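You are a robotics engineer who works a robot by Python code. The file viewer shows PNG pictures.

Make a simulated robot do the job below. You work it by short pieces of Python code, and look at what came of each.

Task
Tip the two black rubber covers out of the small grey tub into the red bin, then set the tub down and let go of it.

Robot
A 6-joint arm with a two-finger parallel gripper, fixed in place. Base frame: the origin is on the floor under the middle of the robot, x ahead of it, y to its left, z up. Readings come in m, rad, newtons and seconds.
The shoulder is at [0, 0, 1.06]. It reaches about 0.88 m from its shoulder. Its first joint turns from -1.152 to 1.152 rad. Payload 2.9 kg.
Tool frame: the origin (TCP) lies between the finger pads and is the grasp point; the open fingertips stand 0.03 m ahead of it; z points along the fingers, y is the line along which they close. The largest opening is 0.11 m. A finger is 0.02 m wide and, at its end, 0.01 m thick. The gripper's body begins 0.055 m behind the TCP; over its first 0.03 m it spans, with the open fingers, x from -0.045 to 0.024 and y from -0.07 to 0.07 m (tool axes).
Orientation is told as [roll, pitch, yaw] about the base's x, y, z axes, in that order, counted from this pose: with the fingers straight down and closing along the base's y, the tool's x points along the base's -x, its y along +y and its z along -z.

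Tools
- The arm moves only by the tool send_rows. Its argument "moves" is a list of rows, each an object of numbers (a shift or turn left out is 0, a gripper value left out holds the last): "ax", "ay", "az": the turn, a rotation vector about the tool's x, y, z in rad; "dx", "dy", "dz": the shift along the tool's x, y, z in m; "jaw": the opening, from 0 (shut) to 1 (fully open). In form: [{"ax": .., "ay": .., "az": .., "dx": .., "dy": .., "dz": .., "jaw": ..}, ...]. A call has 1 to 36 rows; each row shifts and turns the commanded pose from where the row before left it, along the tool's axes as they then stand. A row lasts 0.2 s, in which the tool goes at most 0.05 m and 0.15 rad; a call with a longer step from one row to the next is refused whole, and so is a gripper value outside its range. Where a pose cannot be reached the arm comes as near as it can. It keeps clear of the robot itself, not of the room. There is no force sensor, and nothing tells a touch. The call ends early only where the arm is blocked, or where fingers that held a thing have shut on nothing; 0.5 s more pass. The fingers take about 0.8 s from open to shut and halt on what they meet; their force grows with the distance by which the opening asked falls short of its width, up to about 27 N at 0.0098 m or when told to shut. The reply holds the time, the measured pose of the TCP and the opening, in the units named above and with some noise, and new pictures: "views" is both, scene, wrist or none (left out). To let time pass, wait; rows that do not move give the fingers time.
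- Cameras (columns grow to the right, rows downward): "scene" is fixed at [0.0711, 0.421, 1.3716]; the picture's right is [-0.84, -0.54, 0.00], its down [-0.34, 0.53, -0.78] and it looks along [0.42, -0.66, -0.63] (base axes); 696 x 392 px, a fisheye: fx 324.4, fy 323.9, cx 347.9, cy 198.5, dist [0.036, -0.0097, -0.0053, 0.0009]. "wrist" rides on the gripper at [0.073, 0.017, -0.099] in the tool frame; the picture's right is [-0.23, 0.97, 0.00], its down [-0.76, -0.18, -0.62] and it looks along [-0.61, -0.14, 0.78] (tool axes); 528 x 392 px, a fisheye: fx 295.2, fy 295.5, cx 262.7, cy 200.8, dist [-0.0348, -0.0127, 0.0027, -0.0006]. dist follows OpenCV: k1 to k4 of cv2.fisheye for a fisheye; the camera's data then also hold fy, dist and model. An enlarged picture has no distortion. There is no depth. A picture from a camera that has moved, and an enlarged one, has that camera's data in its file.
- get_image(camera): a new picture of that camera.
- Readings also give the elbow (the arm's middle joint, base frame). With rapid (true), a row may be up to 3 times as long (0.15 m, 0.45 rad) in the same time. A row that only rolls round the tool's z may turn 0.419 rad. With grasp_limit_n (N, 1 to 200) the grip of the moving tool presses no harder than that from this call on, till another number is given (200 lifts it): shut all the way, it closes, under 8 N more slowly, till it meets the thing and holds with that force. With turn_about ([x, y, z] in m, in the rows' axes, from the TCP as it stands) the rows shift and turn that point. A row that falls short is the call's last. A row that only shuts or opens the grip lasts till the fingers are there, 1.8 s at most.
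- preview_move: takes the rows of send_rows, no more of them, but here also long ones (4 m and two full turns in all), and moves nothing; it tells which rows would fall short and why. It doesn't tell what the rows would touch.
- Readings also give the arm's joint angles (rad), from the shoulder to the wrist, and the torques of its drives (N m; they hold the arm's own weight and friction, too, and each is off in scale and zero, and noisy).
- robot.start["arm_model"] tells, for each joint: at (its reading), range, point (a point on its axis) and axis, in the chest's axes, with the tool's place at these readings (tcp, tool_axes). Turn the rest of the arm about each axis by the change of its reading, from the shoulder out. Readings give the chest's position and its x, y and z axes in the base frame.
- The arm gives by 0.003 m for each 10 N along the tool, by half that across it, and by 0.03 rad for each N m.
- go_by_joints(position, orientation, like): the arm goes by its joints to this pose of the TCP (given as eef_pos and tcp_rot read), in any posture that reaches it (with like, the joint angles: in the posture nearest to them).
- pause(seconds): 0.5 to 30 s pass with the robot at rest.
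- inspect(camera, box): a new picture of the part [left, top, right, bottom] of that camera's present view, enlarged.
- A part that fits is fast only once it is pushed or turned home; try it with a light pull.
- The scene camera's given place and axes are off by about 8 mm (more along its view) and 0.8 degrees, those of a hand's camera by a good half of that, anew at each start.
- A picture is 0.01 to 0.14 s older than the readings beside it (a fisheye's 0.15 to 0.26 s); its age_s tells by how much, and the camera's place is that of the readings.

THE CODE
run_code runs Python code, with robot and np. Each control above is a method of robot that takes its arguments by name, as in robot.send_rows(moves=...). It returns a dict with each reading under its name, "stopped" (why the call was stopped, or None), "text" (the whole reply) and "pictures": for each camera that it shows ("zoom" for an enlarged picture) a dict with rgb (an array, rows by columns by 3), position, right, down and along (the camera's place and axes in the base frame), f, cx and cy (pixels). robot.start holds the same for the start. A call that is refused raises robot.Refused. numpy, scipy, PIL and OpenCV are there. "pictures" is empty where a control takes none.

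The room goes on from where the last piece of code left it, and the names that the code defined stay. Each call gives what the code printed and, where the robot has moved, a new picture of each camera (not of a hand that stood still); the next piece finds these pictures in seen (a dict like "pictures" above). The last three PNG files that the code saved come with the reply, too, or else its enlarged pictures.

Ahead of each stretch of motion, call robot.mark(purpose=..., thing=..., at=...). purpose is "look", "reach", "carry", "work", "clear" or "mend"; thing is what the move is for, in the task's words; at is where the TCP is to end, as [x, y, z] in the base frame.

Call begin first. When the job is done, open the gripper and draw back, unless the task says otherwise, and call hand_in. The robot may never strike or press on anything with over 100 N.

Request:
begin()

```text
The code runs in /workdir/runs/start0.
time: 0.0
eef_pos: [0.2588, 0.3035, 1.1122]
tcp_rot: [-0.001, -0.001, 0.0]
width: 0.11
joint angles: [-0.867, 0.199, 0.0, 1.792, 0.0, 1.15, 0.867]
joint torques: [0.81, -13.35, -1.89, -7.28, -0.07, 0.07, -0.08]
elbow: [0.0662, 0.0787, 1.4159]
chest position: [-0.0002, 0.0003, 1.0605]
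chest axes: [[1.0, -0.0002, 0.0], [0.0002, 1.0, 0.0], [0.0, 0.0, 1.0]]
at 0 s; pictures: scene, wrist
```

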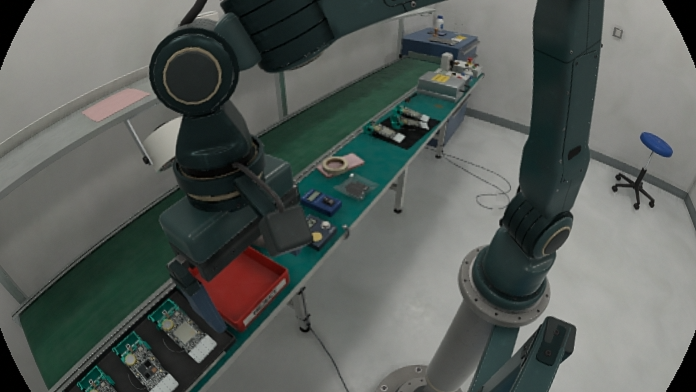

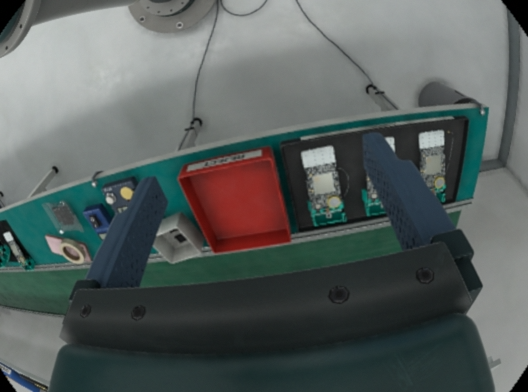

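```python
print(robot.start.keys())
print(robot.start['text'])
print(robot.start['arm_model'])
for k,p in robot.start['pictures'].items():
    print(k,{a:b for a,b in p.items() if a!='rgb'})
z1=robot.inspect(camera='wrist',box=[130,130,310,280])
z2=robot.inspect(camera='wrist',box=[140,200,220,275])
z3=robot.inspect(camera='scene',box=[170,190,350,340])
for z in (z1,z2,z3):
    for k,p in z['pictures'].items():
        print(k,p['rgb'].shape,{a:b for a,b in p.items() if a!='rgb'})
```

```text
dict_keys(['stopped', 'text', 'time', 'eef_pos', 'tcp_rot', 'width', 'joint angles', 'joint torques', 'elbow', 'chest position', 'chest axes', 'pictures', 'arm_model'])
time: 0.0
eef_pos: [0.2588, 0.3035, 1.1122]
tcp_rot: [-0.001, -0.001, 0.0]
width: 0.11
joint angles: [-0.867, 0.199, 0.0, 1.792, 0.0, 1.15, 0.867]
joint torques: [0.81, -13.35, -1.89, -7.28, -0.07, 0.07, -0.08]
elbow: [0.0662, 0.0787, 1.4159]
chest position: [-0.0002, 0.0003, 1.0605]
chest axes: [[1.0, -0.0002, 0.0], [0.0002, 1.0, 0.0], [0.0, 0.0, 1.0]]
{'at': [-0.86691, 0.19967, 0.0, 1.79228, 0.0, 1.14947, 0.86691], 'range': [[-1.11701, 1.11701], [-1.46608, 2.05949], [0.0, 0.0], [0.03491, 2.56563], [-1.46608, 1.46608], [-2.00713, 2.00713], [-3.00197, 3.00197]], 'point': [[0.0, 0.0, -0.119], [0.0, 0.0, 0.0], [0.0141, 0.0167, 0.108], [0.0656, 0.0773, 0.3541], [0.2223, 0.2618, 0.2776], [0.2581, 0.3039, 0.2528], [0.2581, 0.3039, 0.1868]], 'axis': [[0.0, 0.0, -1.0], [-0.7623, 0.6472, 0.0], [0.0, 0.0, 0.0], [-0.7623, 0.6472, 0.0], [-0.2647, -0.3117, -0.9126], [-0.7623, 0.6472, 0.0], [0.0, 0.0001, -1.0]], 'slides': [False, False, False, False, False, False, False], 'tcp': [0.2581, 0.3039, 0.0518], 'tool_axes': [[-1.0, 0.0001, 0.0], [0.0001, 1.0, 0.0001], [0.0, 0.0001, -1.0]]}
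scene {'position': array([0.0711, 0.421 , 1.3716]), 'right': array([-0.8405, -0.5419,  0.    ]), 'down': array([-0.339 ,  0.5259, -0.7801]), 'along': array([ 0.4227, -0.6556, -0.6257]), 'f': 324.4, 'cx': 347.9, 'cy': 198.5, 'fy': 323.9, 'dist': array([ 0.036 , -0.0097, -0.0053,  0.0009]), 'model': 'fisheye', 'age_s': 0.203}
wrist {'position': array([0.186 , 0.3212, 1.2106]), 'right': array([2.279e-01, 9.737e-01, 6.000e-04]), 'down': array([ 0.7612, -0.1786,  0.6234]), 'along': array([ 0.6071, -0.1416, -0.782 ]), 'f': 295.2, 'cx': 262.7, 'cy': 200.8, 'fy': 295.5, 'dist': array([-0.0348, -0.0127,  0.0027, -0.0006]), 'model': 'fisheye', 'age_s': 0.188}
zoom (528, 528, 3) {'position': array([0.186 , 0.3212, 1.2106]), 'right': array([2.279e-01, 9.737e-01, 6.000e-04]), 'down': array([ 0.7612, -0.1786,  0.6234]), 'along': array([ 0.6071, -0.1416, -0.782 ]), 'f': 789.7, 'cx': 396.4, 'cy': 250.6, 'age_s': 0.188}
zoom (528, 528, 3) {'position': array([0.186 , 0.3212, 1.2106]), 'right': array([2.279e-01, 9.737e-01, 6.000e-04]), 'down': array([ 0.7612, -0.1786,  0.6234]), 'along': array([ 0.6071, -0.1416, -0.782 ]), 'f': 1699.5, 'cx': 775.4, 'cy': 31.7, 'age_s': 0.188}
zoom (696, 696, 3) {'position': array([0.0711, 0.421 , 1.3716]), 'right': array([-0.8405, -0.5419,  0.    ]), 'down': array([-0.339 ,  0.5259, -0.7801]), 'along': array([ 0.4227, -0.6556, -0.6257]), 'f': 1064.8, 'cx': 688.8, 'cy': 88.8, 'age_s': 0.203}
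at 0 s; pictures: 002_zoom.png, 003_zoom.png, 004_zoom.png
```

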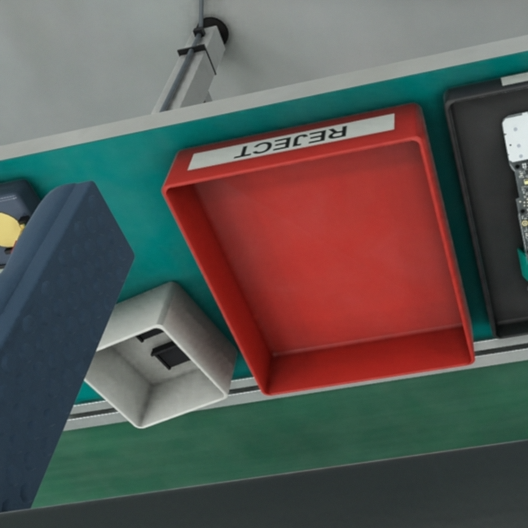

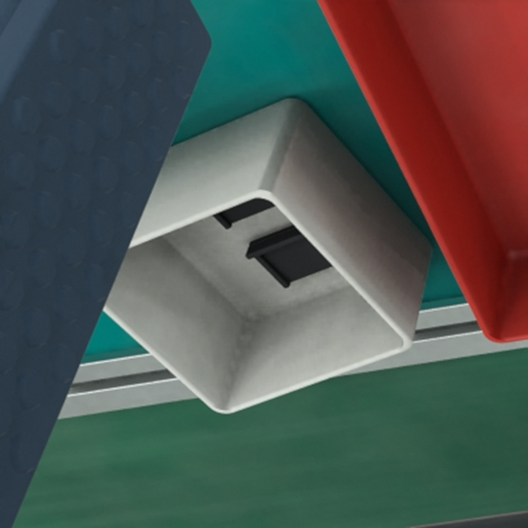

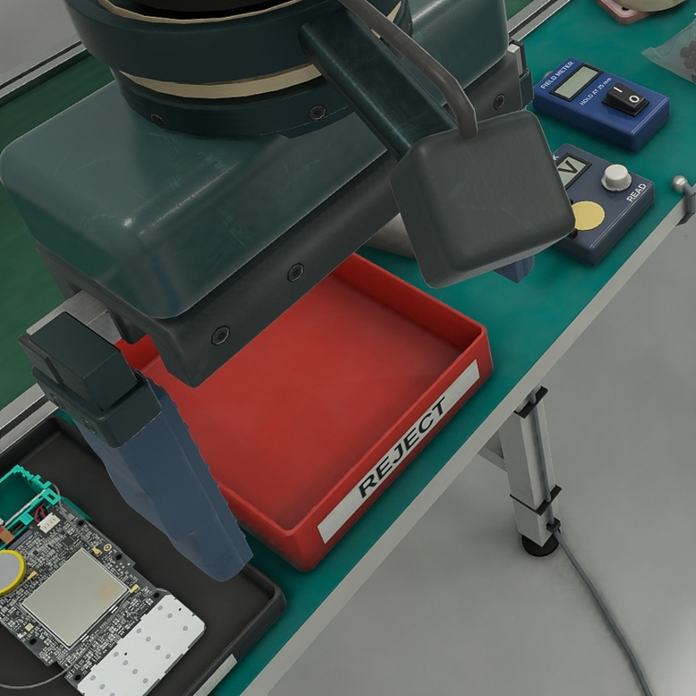

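```python
import cv2
from PIL import Image, ImageDraw
from scipy.spatial.transform import Rotation as Rot
def ray(p,u,v):
    if p.get('model')=='fisheye':
        K=np.array([[p['f'],0,p['cx']],[0,p['fy'],p['cy']],[0,0,1]])
        x,y=cv2.fisheye.undistortPoints(np.array([[[u,v]]],float),K,np.array(p['dist'],float))[0,0]
    else:
        x=(u-p['cx'])/p['f'];y=(v-p['cy'])/p['f']
    d=x*p['right']+y*p['down']+p['along']
    return np.array(p['position']),d/np.linalg.norm(d)
def proj(p,X):
    X=np.atleast_2d(X)-p['position']
    c=np.stack([X@p['right'],X@p['down'],X@p['along']],1)
    if p.get('model')=='fisheye':
        r=np.hypot(c[:,0],c[:,1]);th=np.arctan2(r,c[:,2]);k=p['dist']
        td=th*(1+k[0]*th**2+k[1]*th**4+k[2]*th**6+k[3]*th**8)
        return np.stack([p['cx']+p['f']*td*c[:,0]/r,p['cy']+p['fy']*td*c[:,1]/r],1)
    return np.stack([p['cx']+p['f']*c[:,0]/c[:,2],p['cy']+p['f']*c[:,1]/c[:,2]],1)
def tri(*rs):
    A=np.zeros((3,3));b=np.zeros(3)
    for o,d in rs:
        M=np.eye(3)-np.outer(d,d);A+=M;b+=M@o
    X=np.linalg.solve(A,b)
    return X,[float(np.linalg.norm(np.cross(X-o,d))) for o,d in rs]
def onz(p,u,v,z):
    o,d=ray(p,u,v);return o+d*(z-o[2])/d[2]
W1=z1['pictures']['zoom'];W2=z2['pictures']['zoom'];S1=z3['pictures']['zoom']
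np.set_printoptions(precision=4,suppress=True)
for n,a,b in [('rim -y',(164,189),(486,327)),('rim +y',(426,137),(292,537)),('bot -y',(180,150),(493,372)),('bot +y',(418,102),(305,571)),('label',(187,170),(477,360)),('label',(394,130),(318,527))]:
    print(n,tri(ray(W1,*a),ray(S1,*b)))
```

```text
rim -y (array([0.3315, 0.1968, 0.9599]), [0.000711443342989204, 0.0007114433429892384])
rim +y (array([0.4169, 0.2852, 0.8142]), [0.0006629831334194, 0.0006629831334194511])
bot -y (array([0.3636, 0.1697, 0.8701]), [0.0011174827896675021, 0.0011174827896675591])
bot +y (array([0.424 , 0.2817, 0.7618]), [0.0032539172181057334, 0.003253917218105699])
label (array([0.3703, 0.1732, 0.8801]), [0.0014859880402097196, 0.0014859880402097257])
label (array([0.4285, 0.2642, 0.7805]), [0.001974853784421493, 0.001974853784421372])
at 0 s; pictures: none, as the robot has not moved
```

```python
z4=robot.inspect(camera='wrist',box=[265,110,405,250])
z5=robot.inspect(camera='scene',box=[110,262,250,392])
z6=robot.inspect(camera='wrist',box=[30,160,150,280])
W3=z4['pictures']['zoom'];S2=z5['pictures']['zoom'];W4=z6['pictures']['zoom']
```

```text
at 0 s; pictures: 005_zoom.png, 006_zoom.png, 007_zoom.png
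```

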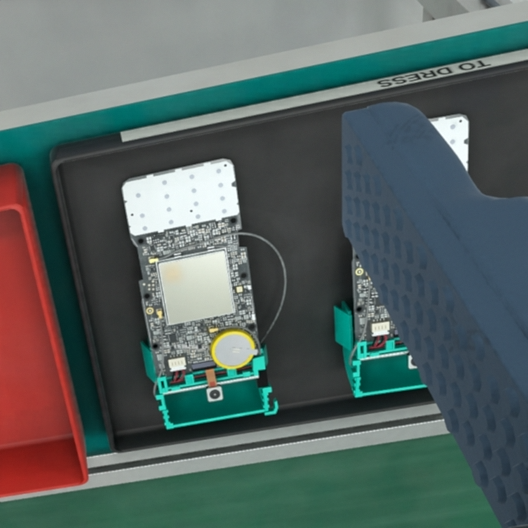

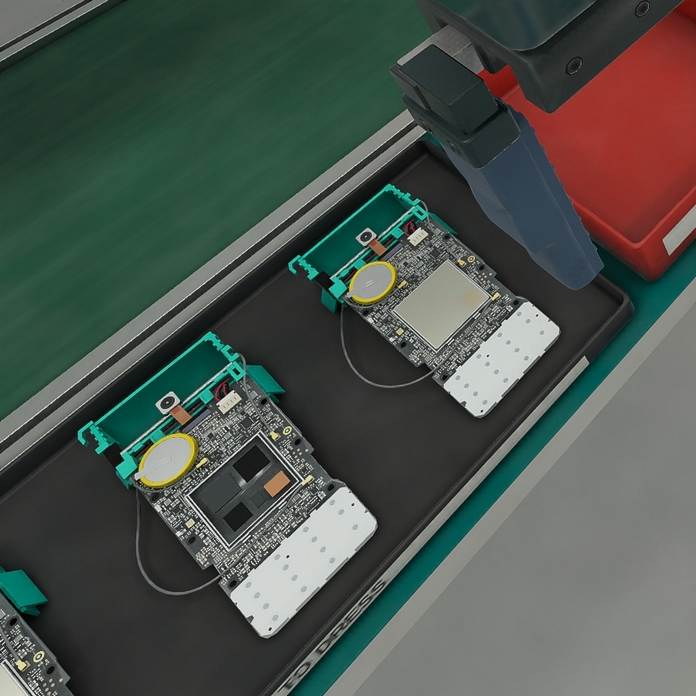

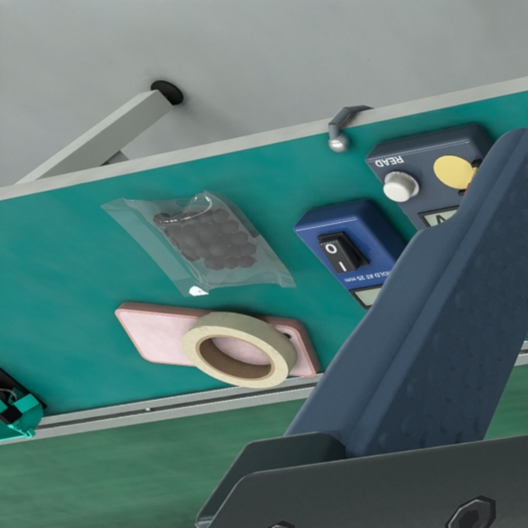

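```python
z7=robot.inspect(camera='scene',box=[280,140,400,260]);S3=z7['pictures']['zoom']
z8=robot.inspect(camera='scene',box=[0,40,300,340]);S4=z8['pictures']['zoom']
```

```text
at 0 s; pictures: 008_zoom.png, 009_zoom.png
```

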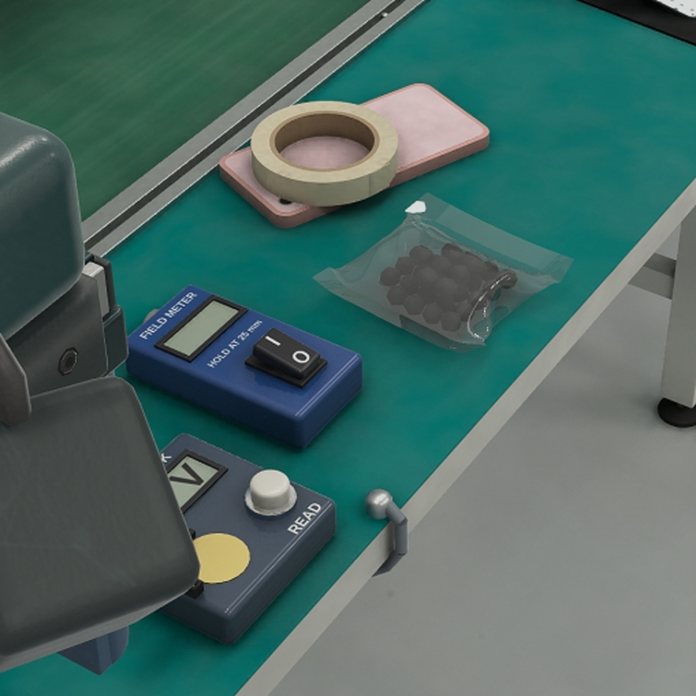

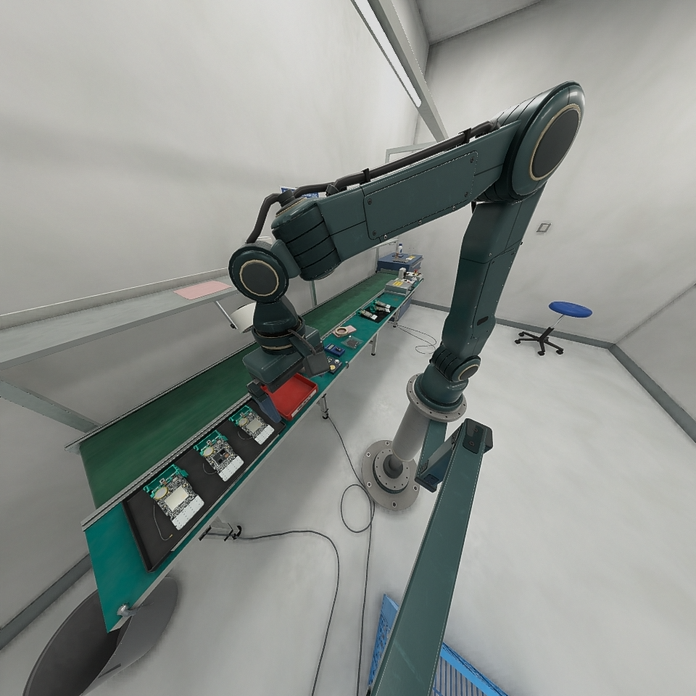

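```python
pairs=[('batt',W3,(233,350),S2,(372,282)),('cam',W3,(214,394),S2,(366,236)),('shield1',W3,(159,261),S2,(490,295)),('shield2',W3,(225,250),S2,(437,349)),('shield3',W3,(233,312),S2,(393,310)),('shield4',W3,(168,324),S2,(446,261)),('white',W3,(232,159),S2,(477,418)),('white2',W3,(467,115),S2,(263,639)),('conn2',W3,(380,328),S2,(230,402)),
('knob',W4,(396,190),S3,(270,484)),('ball',W4,(338,144),S3,(378,501)),('O',W4,(331,248),S3,(301,357)),('yel',W4,(454,172),S3,(220,558)),('tag',W4,(198,291),S3,(415,207))]
for n,a,ua,b,ub in pairs:
    print(n,tri(ray(a,*ua),ray(b,*ub)))
```

```text
batt (array([0.5856, 0.3798, 0.7481]), [0.0022553611170027734, 0.0022553611170028354])
cam (array([0.6153, 0.3646, 0.7528]), [0.0026452402098617526, 0.0026452402098618467])
shield1 (array([0.5056, 0.3438, 0.7566]), [0.0034146360012058006, 0.003414636001206011])
shield2 (array([0.5118, 0.3815, 0.7468]), [0.002062646269674709, 0.0020626462696745587])
shield3 (array([0.5587, 0.3826, 0.7453]), [0.002355551949614639, 0.0023555519496145532])
shield4 (array([0.5638, 0.3439, 0.7397]), [0.0028063812954529327, 0.0028063812954528615])
white (array([0.4598, 0.3914, 0.7391]), [0.0025708230368079294, 0.002570823036808067])
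white2 (array([0.4664, 0.5167, 0.7293]), [0.001307956342825343, 0.0013079563428255038])
conn2 (array([0.5861, 0.4668, 0.7496]), [0.0013281577102690918, 0.0013281577102689996])
knob (array([ 0.4155, -0.0188,  0.8397]), [0.006388702943865827, 0.006388702943865776])
ball (array([ 0.3943, -0.0675,  0.802 ]), [0.006107744575425189, 0.006107744575425051])
O (array([ 0.4898, -0.1482,  0.7857]), [0.007640402828847483, 0.0076404028288477146])
yel (array([0.4016, 0.0349, 0.8518]), [0.004726710513795239, 0.004726710513795073])
tag (array([ 0.5275, -0.318 ,  0.7616]), [0.010098440129351214, 0.010098440129351051])
at 0 s; pictures: none, as the robot has not moved
```

```python
for zt in (0.73,0.76,0.79):
    print('zt',zt)
    b0=onz(W2,295,98,zt);b1=onz(W2,433,243,zt)
    print('tub bottom',b0,b1,np.linalg.norm(b0-b1))
    for h in (0.05,0.06,0.07,0.08):
        r=[onz(W2,*uv,zt+h) for uv in [(266,190),(413,345),(222,414)]]
        print(h,r,np.linalg.norm(r[0]-r[1]),np.linalg.norm(r[2]-r[1]))
    print('bin bottom',onz(W1,180,150,zt),onz(W1,418,102,zt))
    for h in (0.04,0.05,0.06):
        print(h,[onz(W1,*uv,zt+h) for uv in [(163,187),(427,135),(474,365),(264,398)]])
```

```text
zt 0.73
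tub bottom [0.549  0.0524 0.73  ] [0.6333 0.0757 0.73  ] 0.08748448313774732
0.05 [array([0.5486, 0.0536, 0.78  ]), array([0.637 , 0.0746, 0.78  ]), array([ 0.6583, -0.0134,  0.78  ])] 0.09091235242785903 0.09050107783105657
0.06 [array([0.5401, 0.0598, 0.79  ]), array([0.6265, 0.0803, 0.79  ]), array([ 0.6473, -0.0056,  0.79  ])] 0.08880105766641305 0.08839933426786441
0.07 [array([0.5317, 0.066 , 0.8   ]), array([0.6161, 0.086 , 0.8   ]), array([0.6364, 0.0021, 0.8   ])] 0.0866897629049673 0.08629759070467216
0.08 [array([0.5233, 0.0722, 0.81  ]), array([0.6056, 0.0917, 0.81  ]), array([0.6254, 0.0099, 0.81  ])] 0.08457846814352153 0.08419584714147994
bin bottom [0.4357 0.1061 0.73  ] [0.4372 0.2777 0.73  ]
0.04 [array([0.4392, 0.1015, 0.77  ]), array([0.4406, 0.282 , 0.77  ]), array([0.6573, 0.2755, 0.77  ]), array([0.6565, 0.0974, 0.77  ])]
0.05 [array([0.4335, 0.1065, 0.78  ]), array([0.4348, 0.2829, 0.78  ]), array([0.6466, 0.2765, 0.78  ]), array([0.6459, 0.1025, 0.78  ])]
0.06 [array([0.4278, 0.1115, 0.79  ]), array([0.429 , 0.2838, 0.79  ]), array([0.6359, 0.2775, 0.79  ]), array([0.6352, 0.1075, 0.79  ])]
zt 0.76
tub bottom [0.5263 0.0692 0.76  ] [0.6054 0.091  0.76  ] 0.08202352913414263
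0.05 [array([0.5233, 0.0722, 0.81  ]), array([0.6056, 0.0917, 0.81  ]), array([0.6254, 0.0099, 0.81  ])] 0.08457846814352131 0.08419584714148
0.06 [array([0.5149, 0.0784, 0.82  ]), array([0.5951, 0.0975, 0.82  ]), array([0.6144, 0.0177, 0.82  ])] 0.08246717338207543 0.08209410357828778
0.07 [array([0.5065, 0.0846, 0.83  ]), array([0.5846, 0.1032, 0.83  ]), array([0.6035, 0.0255, 0.83  ])] 0.08035587862062968 0.0799923600150955
0.08 [array([0.498 , 0.0908, 0.84  ]), array([0.5742, 0.1089, 0.84  ]), array([0.5925, 0.0332, 0.84  ])] 0.07824458385918381 0.07789061645190332
bin bottom [0.4201 0.1195 0.76  ] [0.4215 0.2804 0.76  ]
0.04 [array([0.422 , 0.1165, 0.8   ]), array([0.4232, 0.2847, 0.8   ]), array([0.6252, 0.2786, 0.8   ]), array([0.6245, 0.1126, 0.8   ])]
0.05 [array([0.4163, 0.1215, 0.81  ]), array([0.4174, 0.2855, 0.81  ]), array([0.6145, 0.2796, 0.81  ]), array([0.6138, 0.1177, 0.81  ])]
0.06 [array([0.4105, 0.1265, 0.82  ]), array([0.4117, 0.2864, 0.82  ]), array([0.6038, 0.2807, 0.82  ]), array([0.6031, 0.1228, 0.82  ])]
zt 0.79
tub bottom [0.5037 0.086  0.79  ] [0.5775 0.1063 0.79  ] 0.07656257513053782
0.05 [array([0.498 , 0.0908, 0.84  ]), array([0.5742, 0.1089, 0.84  ]), array([0.5925, 0.0332, 0.84  ])] 0.07824458385918387 0.07789061645190332
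0.06 [array([0.4896, 0.0971, 0.85  ]), array([0.5637, 0.1147, 0.85  ]), array([0.5815, 0.041 , 0.85  ])] 0.07613328909773794 0.0757888728887111
0.07 [array([0.4812, 0.1033, 0.86  ]), array([0.5532, 0.1204, 0.86  ]), array([0.5705, 0.0488, 0.86  ])] 0.07402199433629209 0.07368712932551885
0.08 [array([0.4728, 0.1095, 0.87  ]), array([0.5427, 0.1261, 0.87  ]), array([0.5596, 0.0565, 0.87  ])] 0.0719106995748462 0.07158538576232669
bin bottom [0.4045 0.1329 0.79  ] [0.4059 0.2831 0.79  ]
0.04 [array([0.4048, 0.1314, 0.83  ]), array([0.4059, 0.2873, 0.83  ]), array([0.5931, 0.2817, 0.83  ]), array([0.5925, 0.1279, 0.83  ])]
0.05 [array([0.399 , 0.1364, 0.84  ]), array([0.4001, 0.2882, 0.84  ]), array([0.5824, 0.2827, 0.84  ]), array([0.5818, 0.1329, 0.84  ])]
0.06 [array([0.3933, 0.1414, 0.85  ]), array([0.3943, 0.2891, 0.85  ]), array([0.5717, 0.2838, 0.85  ]), array([0.5711, 0.138 , 0.85  ])]
at 0 s; pictures: none, as the robot has not moved
```

```python
from scipy.optimize import least_squares
from scipy.spatial.transform import Slerp
AM=robot.start['arm_model'];CH=np.array([0,0,1.06])
R0=np.diag([-1.,1,-1])
def fk(q,pts=False):
    R=np.eye(3);t=np.zeros(3);P=[]
    for i in range(7):
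        a=np.array(AM['axis'][i]);p=np.array(AM['point'][i]);P.append(R@p+t+CH)
        if np.linalg.norm(a)<.5: continue
        Ri=Rot.from_rotvec(a/np.linalg.norm(a)*(q[i]-AM['at'][i])).as_matrix()
        t=t+R@(p-Ri@p);R=R@Ri
    o=(R@np.array(AM['tcp'])+t+CH,R@R0)
    return o+(np.array(P),) if pts else o
idx=[0,1,3,4,5,6];lo=np.array(AM['range'])[idx,0];hi=np.array(AM['range'])[idx,1]
def ik(p,R,q0):
    def f(x):
        q=np.zeros(7);q[idx]=x;a,b=fk(q)
        return np.r_[a-p,0.3*Rot.from_matrix(b@R.T).as_rotvec()]
    s=least_squares(f,np.clip(np.array(q0)[idx],lo+1e-4,hi-1e-4),bounds=(lo,hi))
    q=np.zeros(7);q[idx]=s.x;return q,np.linalg.norm(s.fun)
def ori(yaw,dip,roll=0):
    return (Rot.from_euler('z',yaw,degrees=True)*Rot.from_euler('y',dip-90,degrees=True)).as_matrix()@R0@Rot.from_euler('z',roll,degrees=True).as_matrix()
def meas(r): return np.array(r['eef_pos']),Rot.from_euler('xyz',r['tcp_rot']).as_matrix()@R0
Rg=ori(13.5,45);pg=np.array([0.59,0.04,0.785]);print(Rg)
q=AM['at']
for d in (0.2,0.15,0.1,0):
    q,e=ik(pg-d*Rg[:,2],Rg,q);print(d,pg-d*Rg[:,2],q,e)
qg=q
for yaw in (0,20,40,60):
  for roll in (170,-170):
    for dip in (0,-15):
        q0=qg.copy();q0[6]=np.radians(roll)*0.9
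        q,e=ik(np.array([0.54,0.21,0.885]),ori(yaw,dip,roll),q0);print(yaw,roll,dip,q,round(e,4),fk(q,True)[2][5])
S0=robot.start['pictures']['scene']
for uv in [(165,145),(147,161),(130,122)]:
    o,d=ray(S0,*uv);print([o+d*(x-o[0])/d[0] for x in (0.6,0.7,0.8,0.9)])
print('meter',[onz(S3,*uv,0.745) for uv in [(232,645),(335,540)]],'edge',onz(S3,240,693,0.745))
```

```text
[[-0.6876 -0.2334  0.6876]
 [-0.1651  0.9724  0.1651]
 [-0.7071  0.     -0.7071]]
0.2 [0.4525 0.007  0.9264] [ 0.1391  0.5298  0.      2.3643 -0.2967 -0.4834 -0.4124] 4.493681508610527e-13
0.15 [0.4869 0.0152 0.8911] [ 0.0973  0.6709  0.      2.2457 -0.2691 -0.5164 -0.3751] 1.532636370351138e-08
0.1 [0.5212 0.0235 0.8557] [ 0.0631  0.8024  0.      2.1112 -0.2425 -0.5219 -0.3371] 1.706066971155096e-08
0 [0.59  0.04  0.785] [ 0.0106  1.0517  0.      1.7949 -0.1944 -0.4675 -0.2644] 9.65809595748558e-11
0 170 0 [-0.3932  1.2804  0.      1.8754 -1.4661 -1.9543  1.4986] 0.0114 [0.3331 0.2033 0.8783]
0 170 -15 [-0.4017  1.3333  0.      1.7757 -1.0227 -2.0071  1.8842] 0.008 [0.3499 0.2047 0.8354]
0 -170 0 [-0.7038  1.2494  0.      1.8374  1.4661 -0.8592 -1.5113] 0.0103 [0.3446 0.2134 0.8919]
0 -170 -15 [-0.294   1.2604  0.      1.9003 -0.042  -1.8586 -3.002 ] 0.0962 [0.3646 0.113  0.8312]
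20 170 0 [-0.3437  1.1155  0.      2.0051 -0.2461 -1.5493  2.7211] 0.0 [0.3511 0.1413 0.885 ]
20 170 -15 [-0.3701  1.2567  0.      1.8914 -0.0768 -1.84    2.8876] 0.0 [0.3576 0.1436 0.833 ]
20 -170 0 [-0.3629  1.1109  0.      2.0075 -0.0363 -1.5482 -3.002 ] 0.005 [0.3529 0.1363 0.8849]
20 -170 -15 [-0.368   1.2564  0.      1.8919 -0.034  -1.8397 -3.002 ] 0.0033 [0.3587 0.1404 0.8329]
40 170 0 [-0.0561  1.2455  0.      1.8539 -1.4661 -0.9215  1.5053] 0.0115 [0.3932 0.0824 0.8926]
40 170 -15 [-0.085   1.3173  0.      1.6397 -1.4661 -0.9518  1.5876] 0.0708 [0.4321 0.0972 0.8751]
40 -170 0 [-0.3662  1.274   0.      1.8851  1.4661 -1.8973 -1.501 ] 0.0074 [0.3803 0.0813 0.8806]
40 -170 -15 [-0.3379  1.3284  0.      1.7963  0.9495 -2.0027 -1.9666] 0.0 [0.3913 0.0852 0.833 ]
60 170 0 [ 0.0542  1.2858  0.      1.6653 -1.4661 -0.4583  1.6132] 0.0028 [0.4407 0.0364 0.8869]
60 170 -15 [ 0.0136  1.3446  0.      1.4843 -1.4661 -0.5187  1.7213] 0.0706 [0.4724 0.0538 0.8769]
60 -170 0 [-0.3894  1.2885  0.      1.8605  1.4661 -2.0071 -1.4902] 0.077 [0.3818 0.0915 0.8756]
60 -170 -15 [-0.3886  1.3584  0.      1.676   1.2721 -2.0071 -1.5679] 0.0794 [0.4133 0.1066 0.8436]
[array([0.6   , 0.2068, 1.1207]), array([0.7   , 0.1663, 1.0732]), array([0.8   , 0.1258, 1.0258]), array([0.9   , 0.0853, 0.9783])]
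[array([0.6   , 0.25  , 1.1108]), array([0.7   , 0.2177, 1.0615]), array([0.8   , 0.1854, 1.0122]), array([0.9   , 0.1531, 0.9629])]
[array([0.6   , 0.2558, 1.1904]), array([0.7   , 0.2246, 1.1561]), array([0.8   , 0.1933, 1.1218]), array([0.9   , 0.1621, 1.0876])]
meter [array([ 0.4365, -0.0101,  0.745 ]), array([ 0.435 , -0.0905,  0.745 ])] edge [0.4168 0.0104 0.745 ]
at 0 s; pictures: none, as the robot has not moved
```

```python
cmd=[np.array(AM['tcp'])+CH,R0.copy()]
def rows_of(poses,start=None,jaws=None):
    p,R=start or cmd;rows=[]
    for i,(p1,R1) in enumerate(poses):
        d=R.T@(p1-p);a=Rot.from_matrix(R.T@R1).as_rotvec()
        r=dict(zip(['dx','dy','dz','ax','ay','az'],map(float,np.r_[d,a])))
        if jaws is not None and jaws[i] is not None: r['jaw']=float(jaws[i])
        rows.append(r);p,R=p1,R1
    return rows
def stats(rows): return len(rows),max(np.linalg.norm([r['dx'],r['dy'],r['dz']]) for r in rows),max(np.linalg.norm([r['ax'],r['ay'],r['az']]) for r in rows)
def ease(n,a=0.3):
    t=(np.arange(n)+.5)/n;v=np.minimum(1,np.minimum(t,1-t)/a);v=np.sin(v*np.pi/2)
    return np.cumsum(v)/v.sum()
def line(p1,R1,n,start=None):
    p,R=start or cmd;a=Rot.from_matrix(R.T@R1).as_rotvec()
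    return [(p+(p1-p)*s,R@Rot.from_rotvec(a*s).as_matrix()) for s in ease(n)]
def go(poses,jaws=None,**k):
    r=robot.send_rows(moves=rows_of(poses,jaws=jaws),**k);print(r['text'])
    cmd[0],cmd[1]=poses[-1][0].copy(),poses[-1][1].copy()
    p,R=meas(r);print('stopped',r['stopped'],'err',p-cmd[0],Rot.from_matrix(R@cmd[1].T).as_rotvec())
    return r
Rg=ori(13.5,40);pl=pg-0.17*Rg[:,2]
P=line(pl,Rg,13);rows=rows_of(P);print(pl,stats(rows))
q=AM['at']
for p,R in P:
    q,e=ik(p,R,q);print(p,q,round(e,4))
print(robot.preview_move(moves=rows)['text'])
```

```text
[0.4634 0.0096 0.8943] (13, np.float64(0.04113488750441231), np.float64(0.08841934435913505))
[0.2621 0.2981 1.1075] [-0.8597  0.1926  0.      1.8163  0.0265  1.1197  0.8314] 0.0
[0.2736 0.2817 1.0954] [-0.8352  0.1749  0.      1.8828  0.0836  1.0322  0.7457] 0.0
[0.2906 0.2574 1.0774] [-0.7895  0.1555  0.      1.9773  0.1344  0.8942  0.6449] 0.0
[0.3104 0.2289 1.0563] [-0.7238  0.1445  0.      2.0806  0.1616  0.7222  0.5487] 0.0
[0.3306 0.2    1.035 ] [-0.6445  0.1486  0.      2.1761  0.1662  0.5361  0.4608] 0.0
[0.3507 0.1712 1.0137] [-0.5523  0.171   0.      2.2602  0.1532  0.3384  0.3734] 0.0
[0.3708 0.1423 0.9924] [-0.4474  0.2147  0.      2.3296  0.1235  0.131   0.2787] 0.0
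[0.3909 0.1135 0.971 ] [-0.3306  0.2812  0.      2.3808  0.0748 -0.0813  0.1686] 0.0
[0.411  0.0846 0.9497] [-0.2033  0.3699  0.      2.4097  0.0002 -0.2889  0.033 ] 0.0
[0.4309 0.0561 0.9287] [-0.0694  0.4761  0.      2.4131 -0.1097 -0.475  -0.1381] 0.0
[0.4479 0.0318 0.9107] [ 0.0494  0.5789  0.      2.3944 -0.2411 -0.606  -0.3219] 0.0
[0.4593 0.0154 0.8985] [ 0.1292  0.6532  0.      2.3702 -0.3495 -0.6736 -0.4645] 0.0
[0.4634 0.0096 0.8943] [ 0.157   0.6802  0.      2.3594 -0.3908 -0.6928 -0.5174] 0.0
every row is in reach
at 0 s; pictures: scene, wrist
```

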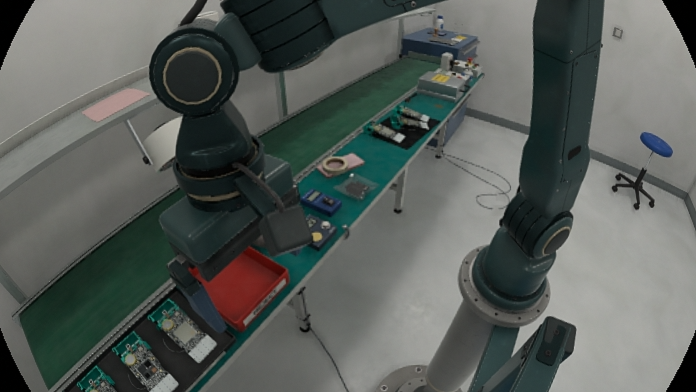

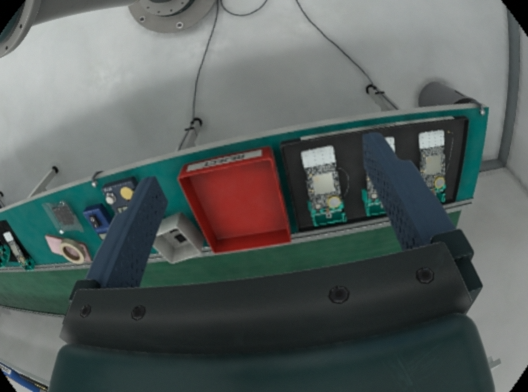

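```python
robot.mark(purpose='reach',thing='small grey tub',at=pl.tolist())
r=go(P)
```

```text
time: 3.1
eef_pos: [0.4633, 0.0106, 0.8941]
tcp_rot: [-0.002, -0.871, 0.235]
width: 0.11
joint angles: [0.155, 0.681, 0.0, 2.36, -0.389, -0.696, -0.515]
joint torques: [0.75, -17.78, -1.72, -2.46, -0.82, -0.67, -0.01]
elbow: [0.2507, -0.0387, 1.327]
joints allow a turn about the tool's z of: [3.491, -2.443]
chest position: [-0.0002, 0.0003, 1.0605]
chest axes: [[1.0, 0.0, 0.0], [0.0, 1.0, 0.0], [0.0, 0.0, 1.0]]
stopped None err [-0.0001  0.001  -0.0002] [-0.0016  0.0013 -0.0022]
at 3 s; pictures: scene, wrist
```

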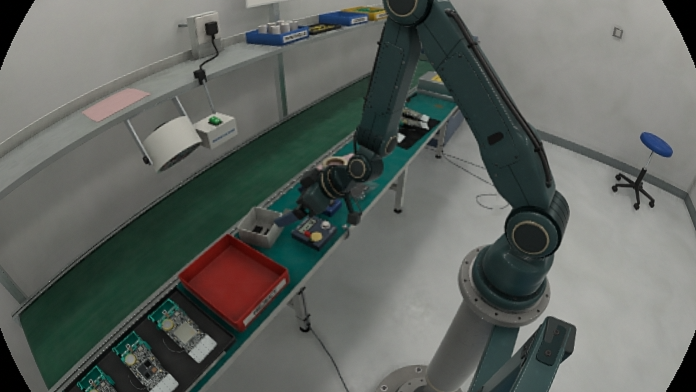

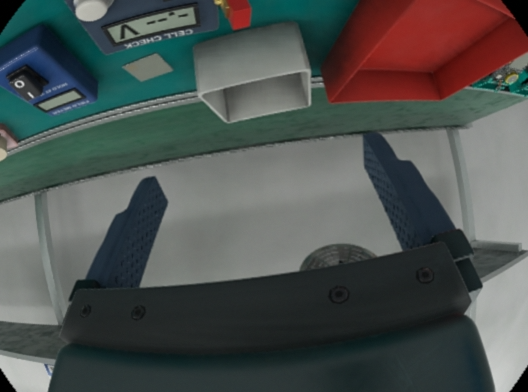

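```python
seen1=dict(seen)
W5=robot.inspect(camera='wrist',box=[185,0,335,150])['pictures']['zoom']
S5=robot.inspect(camera='scene',box=[225,175,345,295])['pictures']['zoom']
S6=robot.inspect(camera='scene',box=[270,140,390,260])['pictures']['zoom']
```

```text
at 3 s; pictures: 014_zoom.png, 015_zoom.png, 016_zoom.png
```

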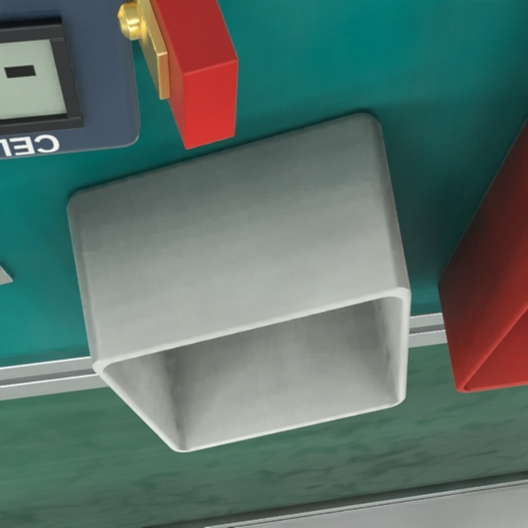

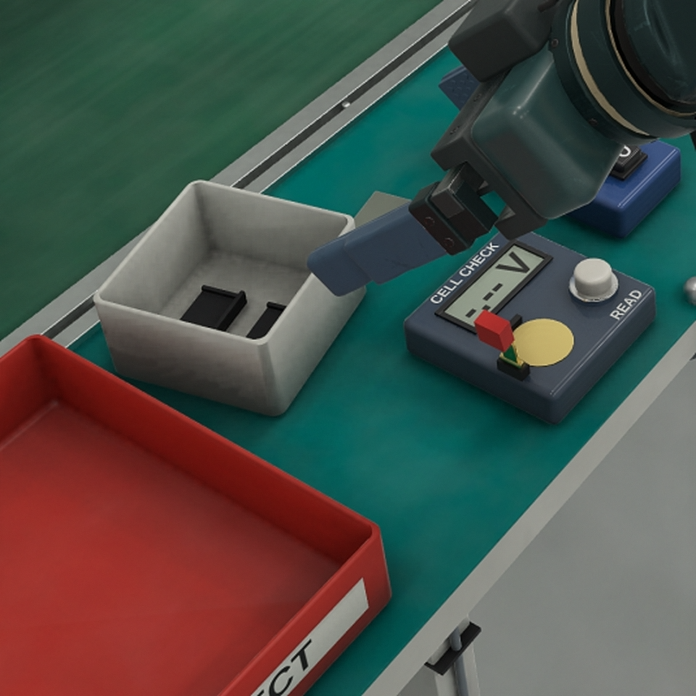

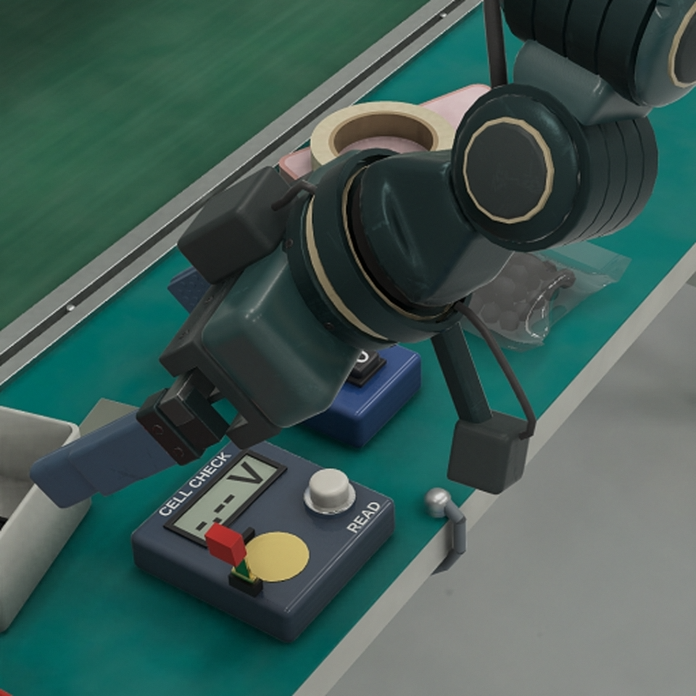

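```python
W6=robot.inspect(camera='wrist',box=[10,0,210,200])['pictures']['zoom']
W7=robot.inspect(camera='wrist',box=[310,0,510,200])['pictures']['zoom']
S7=robot.inspect(camera='scene',box=[170,210,300,340])['pictures']['zoom']
```

```text
at 3 s; pictures: 017_zoom.png, 018_zoom.png, 019_zoom.png
```

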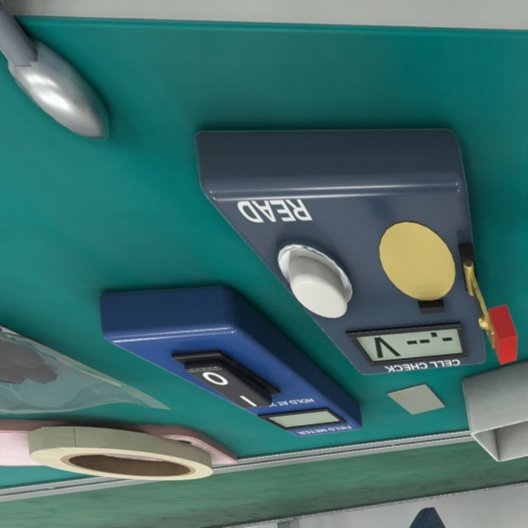

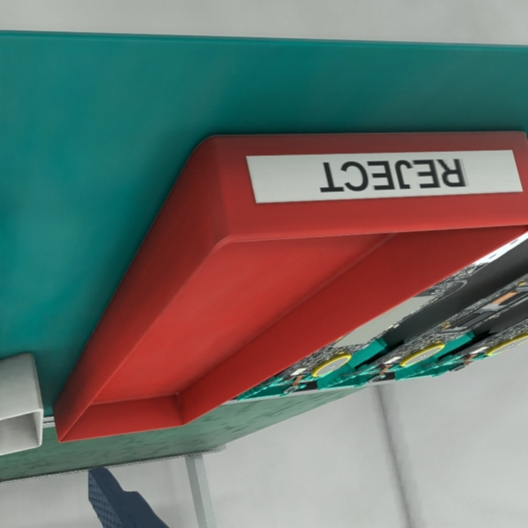

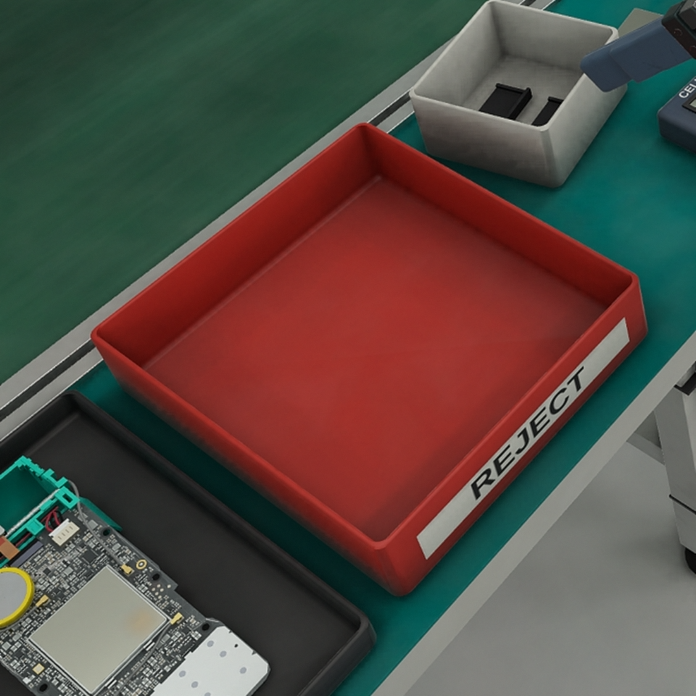

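```python
obs={
'tubNP':[(W2,(267,193)),(W5,(406,291)),(S5,(263,342))],
'tubFP':[(W2,(410,343)),(W5,(402,402)),(S5,(97,298))],
'tubFM':[(W2,(223,411)),(W5,(181,450)),(S5,(195,183))],
'tubNM':[(W5,(97,366)),(S5,(352,219))],
'tubbNP':[(W2,(295,98)),(W5,(374,114)),(S5,(277,416))],
'tubbFP':[(W2,(433,243)),(S5,(116,373))],
'binNM':[(W1,(165,188)),(W7,(221,241)),(S7,(636,277))],
'binNP':[(W1,(425,137)),(S7,(381,546))],
'binFP':[(W1,(472,363)),(W7,(187,424)),(S7,(94,334))],
'binFM':[(W1,(265,396)),(W7,(59,440)),(S7,(362,124))],
'binbNM':[(W1,(180,150)),(W7,(206,136)),(S7,(646,333))],
'binbNP':[(W1,(418,103)),(S7,(399,597))],
'lab1':[(W1,(187,170)),(W7,(256,203)),(S7,(625,318))],
'lab2':[(W1,(193,153)),(W7,(246,156)),(S7,(629,341))],
'lab3':[(W1,(394,130)),(W7,(522,191)),(S7,(417,537))],
'lab4':[(W1,(394,114)),(W7,(512,151)),(S7,(426,560))],
'yel':[(W4,(454,172)),(W6,(418,262)),(S5,(542,342))],
'knob':[(W4,(396,190)),(W6,(319,295)),(S5,(593,271))],
'O':[(W4,(331,248)),(W6,(213,378)),(S3,(301,357))],
'disp1':[(W6,(346,331)),(S5,(553,257))],
'disp2':[(W6,(371,366)),(S5,(513,238))],
'disp3':[(W6,(468,357)),(S5,(435,313))],
'tab1':[(W5,(186,149)),(S5,(484,310))],
'tab2':[(W5,(235,136)),(S5,(475,320))],
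'tab3':[(W5,(238,59)),(S5,(499,332))],
'tab4':[(W5,(183,73)),(S5,(509,322))],
'sq':[(W6,(412,414)),(S5,(376,191))],
}
for n,a,ua,b,ub in pairs[:9]: obs[n]=[(a,ua),(b,ub)]
def adj(p,x):
    sc=np.allclose(p['position'],S0['position'],atol=1e-3);e=x[:6] if sc else x[6:12]
    C=np.stack([p['right'],p['down'],p['along']],1);C2=C@Rot.from_rotvec(e[3:]).as_matrix()
    q=dict(p);q['position']=p['position']+C@e[:3];q['right'],q['down'],q['along']=C2.T;return q
names=list(obs);X0=np.array([tri(*[ray(p,*uv) for p,uv in obs[n]])[0] for n in names])
sig=np.r_[.005,.005,.008,[.009]*3,.003,.003,.005,[.005]*3]
def res(x):
    X=x[12:].reshape(-1,3);o=[x[:12]/sig]
    for n,Xi in zip(names,X):
        for p,uv in obs[n]: o.append((proj(adj(p,x),Xi)[0]-uv)/2.0)
    D=dict(zip(names,X))
    for g in (['tubNP','tubFP','tubFM','tubNM'],['binNM','binNP','binFP','binFM'],['tubbNP','tubbFP','binbNM','binbNP']):
        z=np.array([D[k][2] for k in g]);o.append((z-z.mean())/0.001)
    return np.concatenate(o)
s=least_squares(res,np.r_[np.zeros(12),X0.ravel()],loss='soft_l1',x_scale=0.01);xc=s.x[:12]
print(xc,np.sqrt(np.mean(s.fun**2)))
D=dict(zip(names,s.x[12:].reshape(-1,3)))
for n in names: print(n,D[n],[np.round(np.linalg.norm(proj(adj(p,xc),D[n])[0]-uv),1) for p,uv in obs[n]])
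```

```text
[-0.0021 -0.0001  0.0101 -0.0152  0.0116  0.0055 -0.0005 -0.0019 -0.0042
  0.0004  0.0008 -0.0027] 0.45886741508438855
tubNP [0.5291 0.0664 0.8023] [np.float64(1.2), np.float64(0.2), np.float64(2.3)]
tubFP [0.6108 0.0864 0.8024] [np.float64(0.7), np.float64(0.4), np.float64(1.5)]
tubFM [0.6319 0.0038 0.8016] [np.float64(0.8), np.float64(0.8), np.float64(0.5)]
tubNM [ 0.5493 -0.0172  0.8021] [np.float64(0.4), np.float64(0.7)]
tubbNP [0.5288 0.0663 0.7541] [np.float64(2.0), np.float64(0.4), np.float64(1.5)]
tubbFP [0.6105 0.0876 0.7538] [np.float64(2.0), np.float64(2.1)]
binNM [0.4223 0.1143 0.7969] [np.float64(1.6), np.float64(0.8), np.float64(1.3)]
binNP [0.4219 0.2799 0.7973] [np.float64(6.0), np.float64(1.3)]
binFP [0.6209 0.2792 0.7976] [np.float64(2.3), np.float64(2.4), np.float64(0.1)]
binFM [0.6221 0.1139 0.7971] [np.float64(1.9), np.float64(1.5), np.float64(0.9)]
binbNM [0.4208 0.1157 0.7536] [np.float64(0.7), np.float64(0.6), np.float64(0.8)]
binbNP [0.4229 0.2809 0.7538] [np.float64(1.4), np.float64(0.8)]
lab1 [0.4193 0.1291 0.785 ] [np.float64(0.4), np.float64(0.7), np.float64(1.9)]
lab2 [0.4192 0.1292 0.7651] [np.float64(0.8), np.float64(0.3), np.float64(0.6)]
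lab3 [0.4197 0.2651 0.7853] [np.float64(1.4), np.float64(0.4), np.float64(1.6)]
lab4 [0.4197 0.2654 0.7659] [np.float64(1.2), np.float64(0.5), np.float64(1.7)]
yel [ 0.441  -0.0205  0.7742] [np.float64(1.1), np.float64(1.2), np.float64(1.0)]
knob [ 0.4414 -0.0626  0.785 ] [np.float64(0.9), np.float64(0.5), np.float64(1.3)]
O [ 0.4809 -0.1451  0.7837] [np.float64(0.7), np.float64(1.0), np.float64(0.4)]
disp1 [ 0.4699 -0.0685  0.775 ] [np.float64(1.0), np.float64(1.0)]
disp2 [ 0.4944 -0.0686  0.776 ] [np.float64(0.2), np.float64(0.2)]
disp3 [ 0.494  -0.0075  0.7765] [np.float64(0.5), np.float64(0.4)]
tab1 [0.4488 0.0082 0.817 ] [np.float64(0.4), np.float64(1.5)]
tab2 [0.4478 0.0157 0.8166] [np.float64(0.1), np.float64(0.4)]
tab3 [0.4345 0.0157 0.8161] [np.float64(0.2), np.float64(1.1)]
tab4 [0.4351 0.0082 0.8168] [np.float64(0.2), np.float64(1.0)]
sq [ 0.5934 -0.0775  0.7536] [np.float64(0.3), np.float64(0.2)]
batt [0.5528 0.3772 0.7791] [np.float64(0.5), np.float64(0.5)]
cam [0.5766 0.3629 0.7875] [np.float64(0.1), np.float64(0.1)]
shield1 [0.4867 0.3435 0.7746] [np.float64(1.2), np.float64(1.3)]
shield2 [0.4906 0.3795 0.7687] [np.float64(0.4), np.float64(0.5)]
shield3 [0.5307 0.3801 0.7727] [np.float64(0.2), np.float64(0.2)]
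shield4 [0.5355 0.3437 0.7671] [np.float64(0.2), np.float64(0.2)]
white [0.4453 0.3896 0.7544] [np.float64(1.1), np.float64(1.2)]
white2 [0.4486 0.5087 0.7517] [np.float64(0.9), np.float64(0.9)]
conn2 [0.5543 0.4586 0.7802] [np.float64(0.7), np.float64(0.7)]
at 3 s; pictures: none, as the robot has not moved
```

```python
def boxpts(lo_,hi_): return np.array([[x,y,z] for x in (lo_[0],hi_[0]) for y in (lo_[1],hi_[1]) for z in (lo_[2],hi_[2])])
E=[(i,j) for i in range(8) for j in range(i) if bin(i^j).count('1')==1]
Cc=np.array([[-0.23,0.97,0],[-0.76,-0.18,-0.62],[-0.61,-0.14,0.78]]).T
def hand(w):
    H={'cam':boxpts([-.016,-.016,-.032],[.016,.016,0.002])@Cc.T+[0.073,0.017,-0.099],
    'palm':boxpts([-.045,-.055,-.085],[.024,.055,-.055]),
    'body':boxpts([-.03,-.06,-.125],[.03,.06,-.075]),
    'motor':boxpts([-.068,-.02,-.125],[-.03,.02,-.078]),
    'flange':boxpts([-.045,-.045,-.24],[.045,.045,-.12])}
    for sg in (1,-1):
        H['tip%d'%sg]=boxpts([-.01,sg*w/2,0],[.01,sg*(w/2+.012),.03])
        H['fin%d'%sg]=boxpts([-.013,sg*w/2,-.065],[.013,sg*(w/2+.018),0.005])
    return H
def overlay(p,boxes,fn,sc=1.5):
    im=Image.fromarray(np.asarray(p['rgb']).astype('uint8'));im=im.resize((int(im.width*sc),int(im.height*sc)),Image.LANCZOS);d=ImageDraw.Draw(im);pa=adj(p,xc)
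    for b,c in zip(boxes,['yellow','cyan','magenta','orange','lime','white','red']*9):
        u=proj(pa,b)*sc
        for i,j in E:d.line([tuple(u[i]),tuple(u[j])],fill=c)
    im.save(fn)
c4=np.array([D[k] for k in ['tubNP','tubFP','tubFM','tubNM']]);tc=c4.mean(0)
ex=(c4[1]-c4[0]+c4[2]-c4[3]);ey=(c4[0]-c4[3]+c4[1]-c4[2]);tyaw=np.degrees(np.arctan2(ex[1]-ey[0],ex[0]+ey[1]));print(tc,tyaw)
Rt=Rot.from_euler('z',tyaw,degrees=True).as_matrix();ZT=0.754;tb=np.array([tc[0],tc[1],ZT])
tub=boxpts([-.044,-.044,0],[.044,.044,.0485])@Rt.T+tb
p,R=meas(r)
overlay(S6,[b@R.T+p for b in hand(.11).values()],'o1.png')
overlay(W5,[tub],'o2.png');overlay(S5,[tub]+[b@R.T+p for b in hand(.11).values()],'o3.png')
```

```text
[0.5803 0.0349 0.8021] 13.96563033829131
at 3 s; pictures: o1.png, o2.png, o3.png
```

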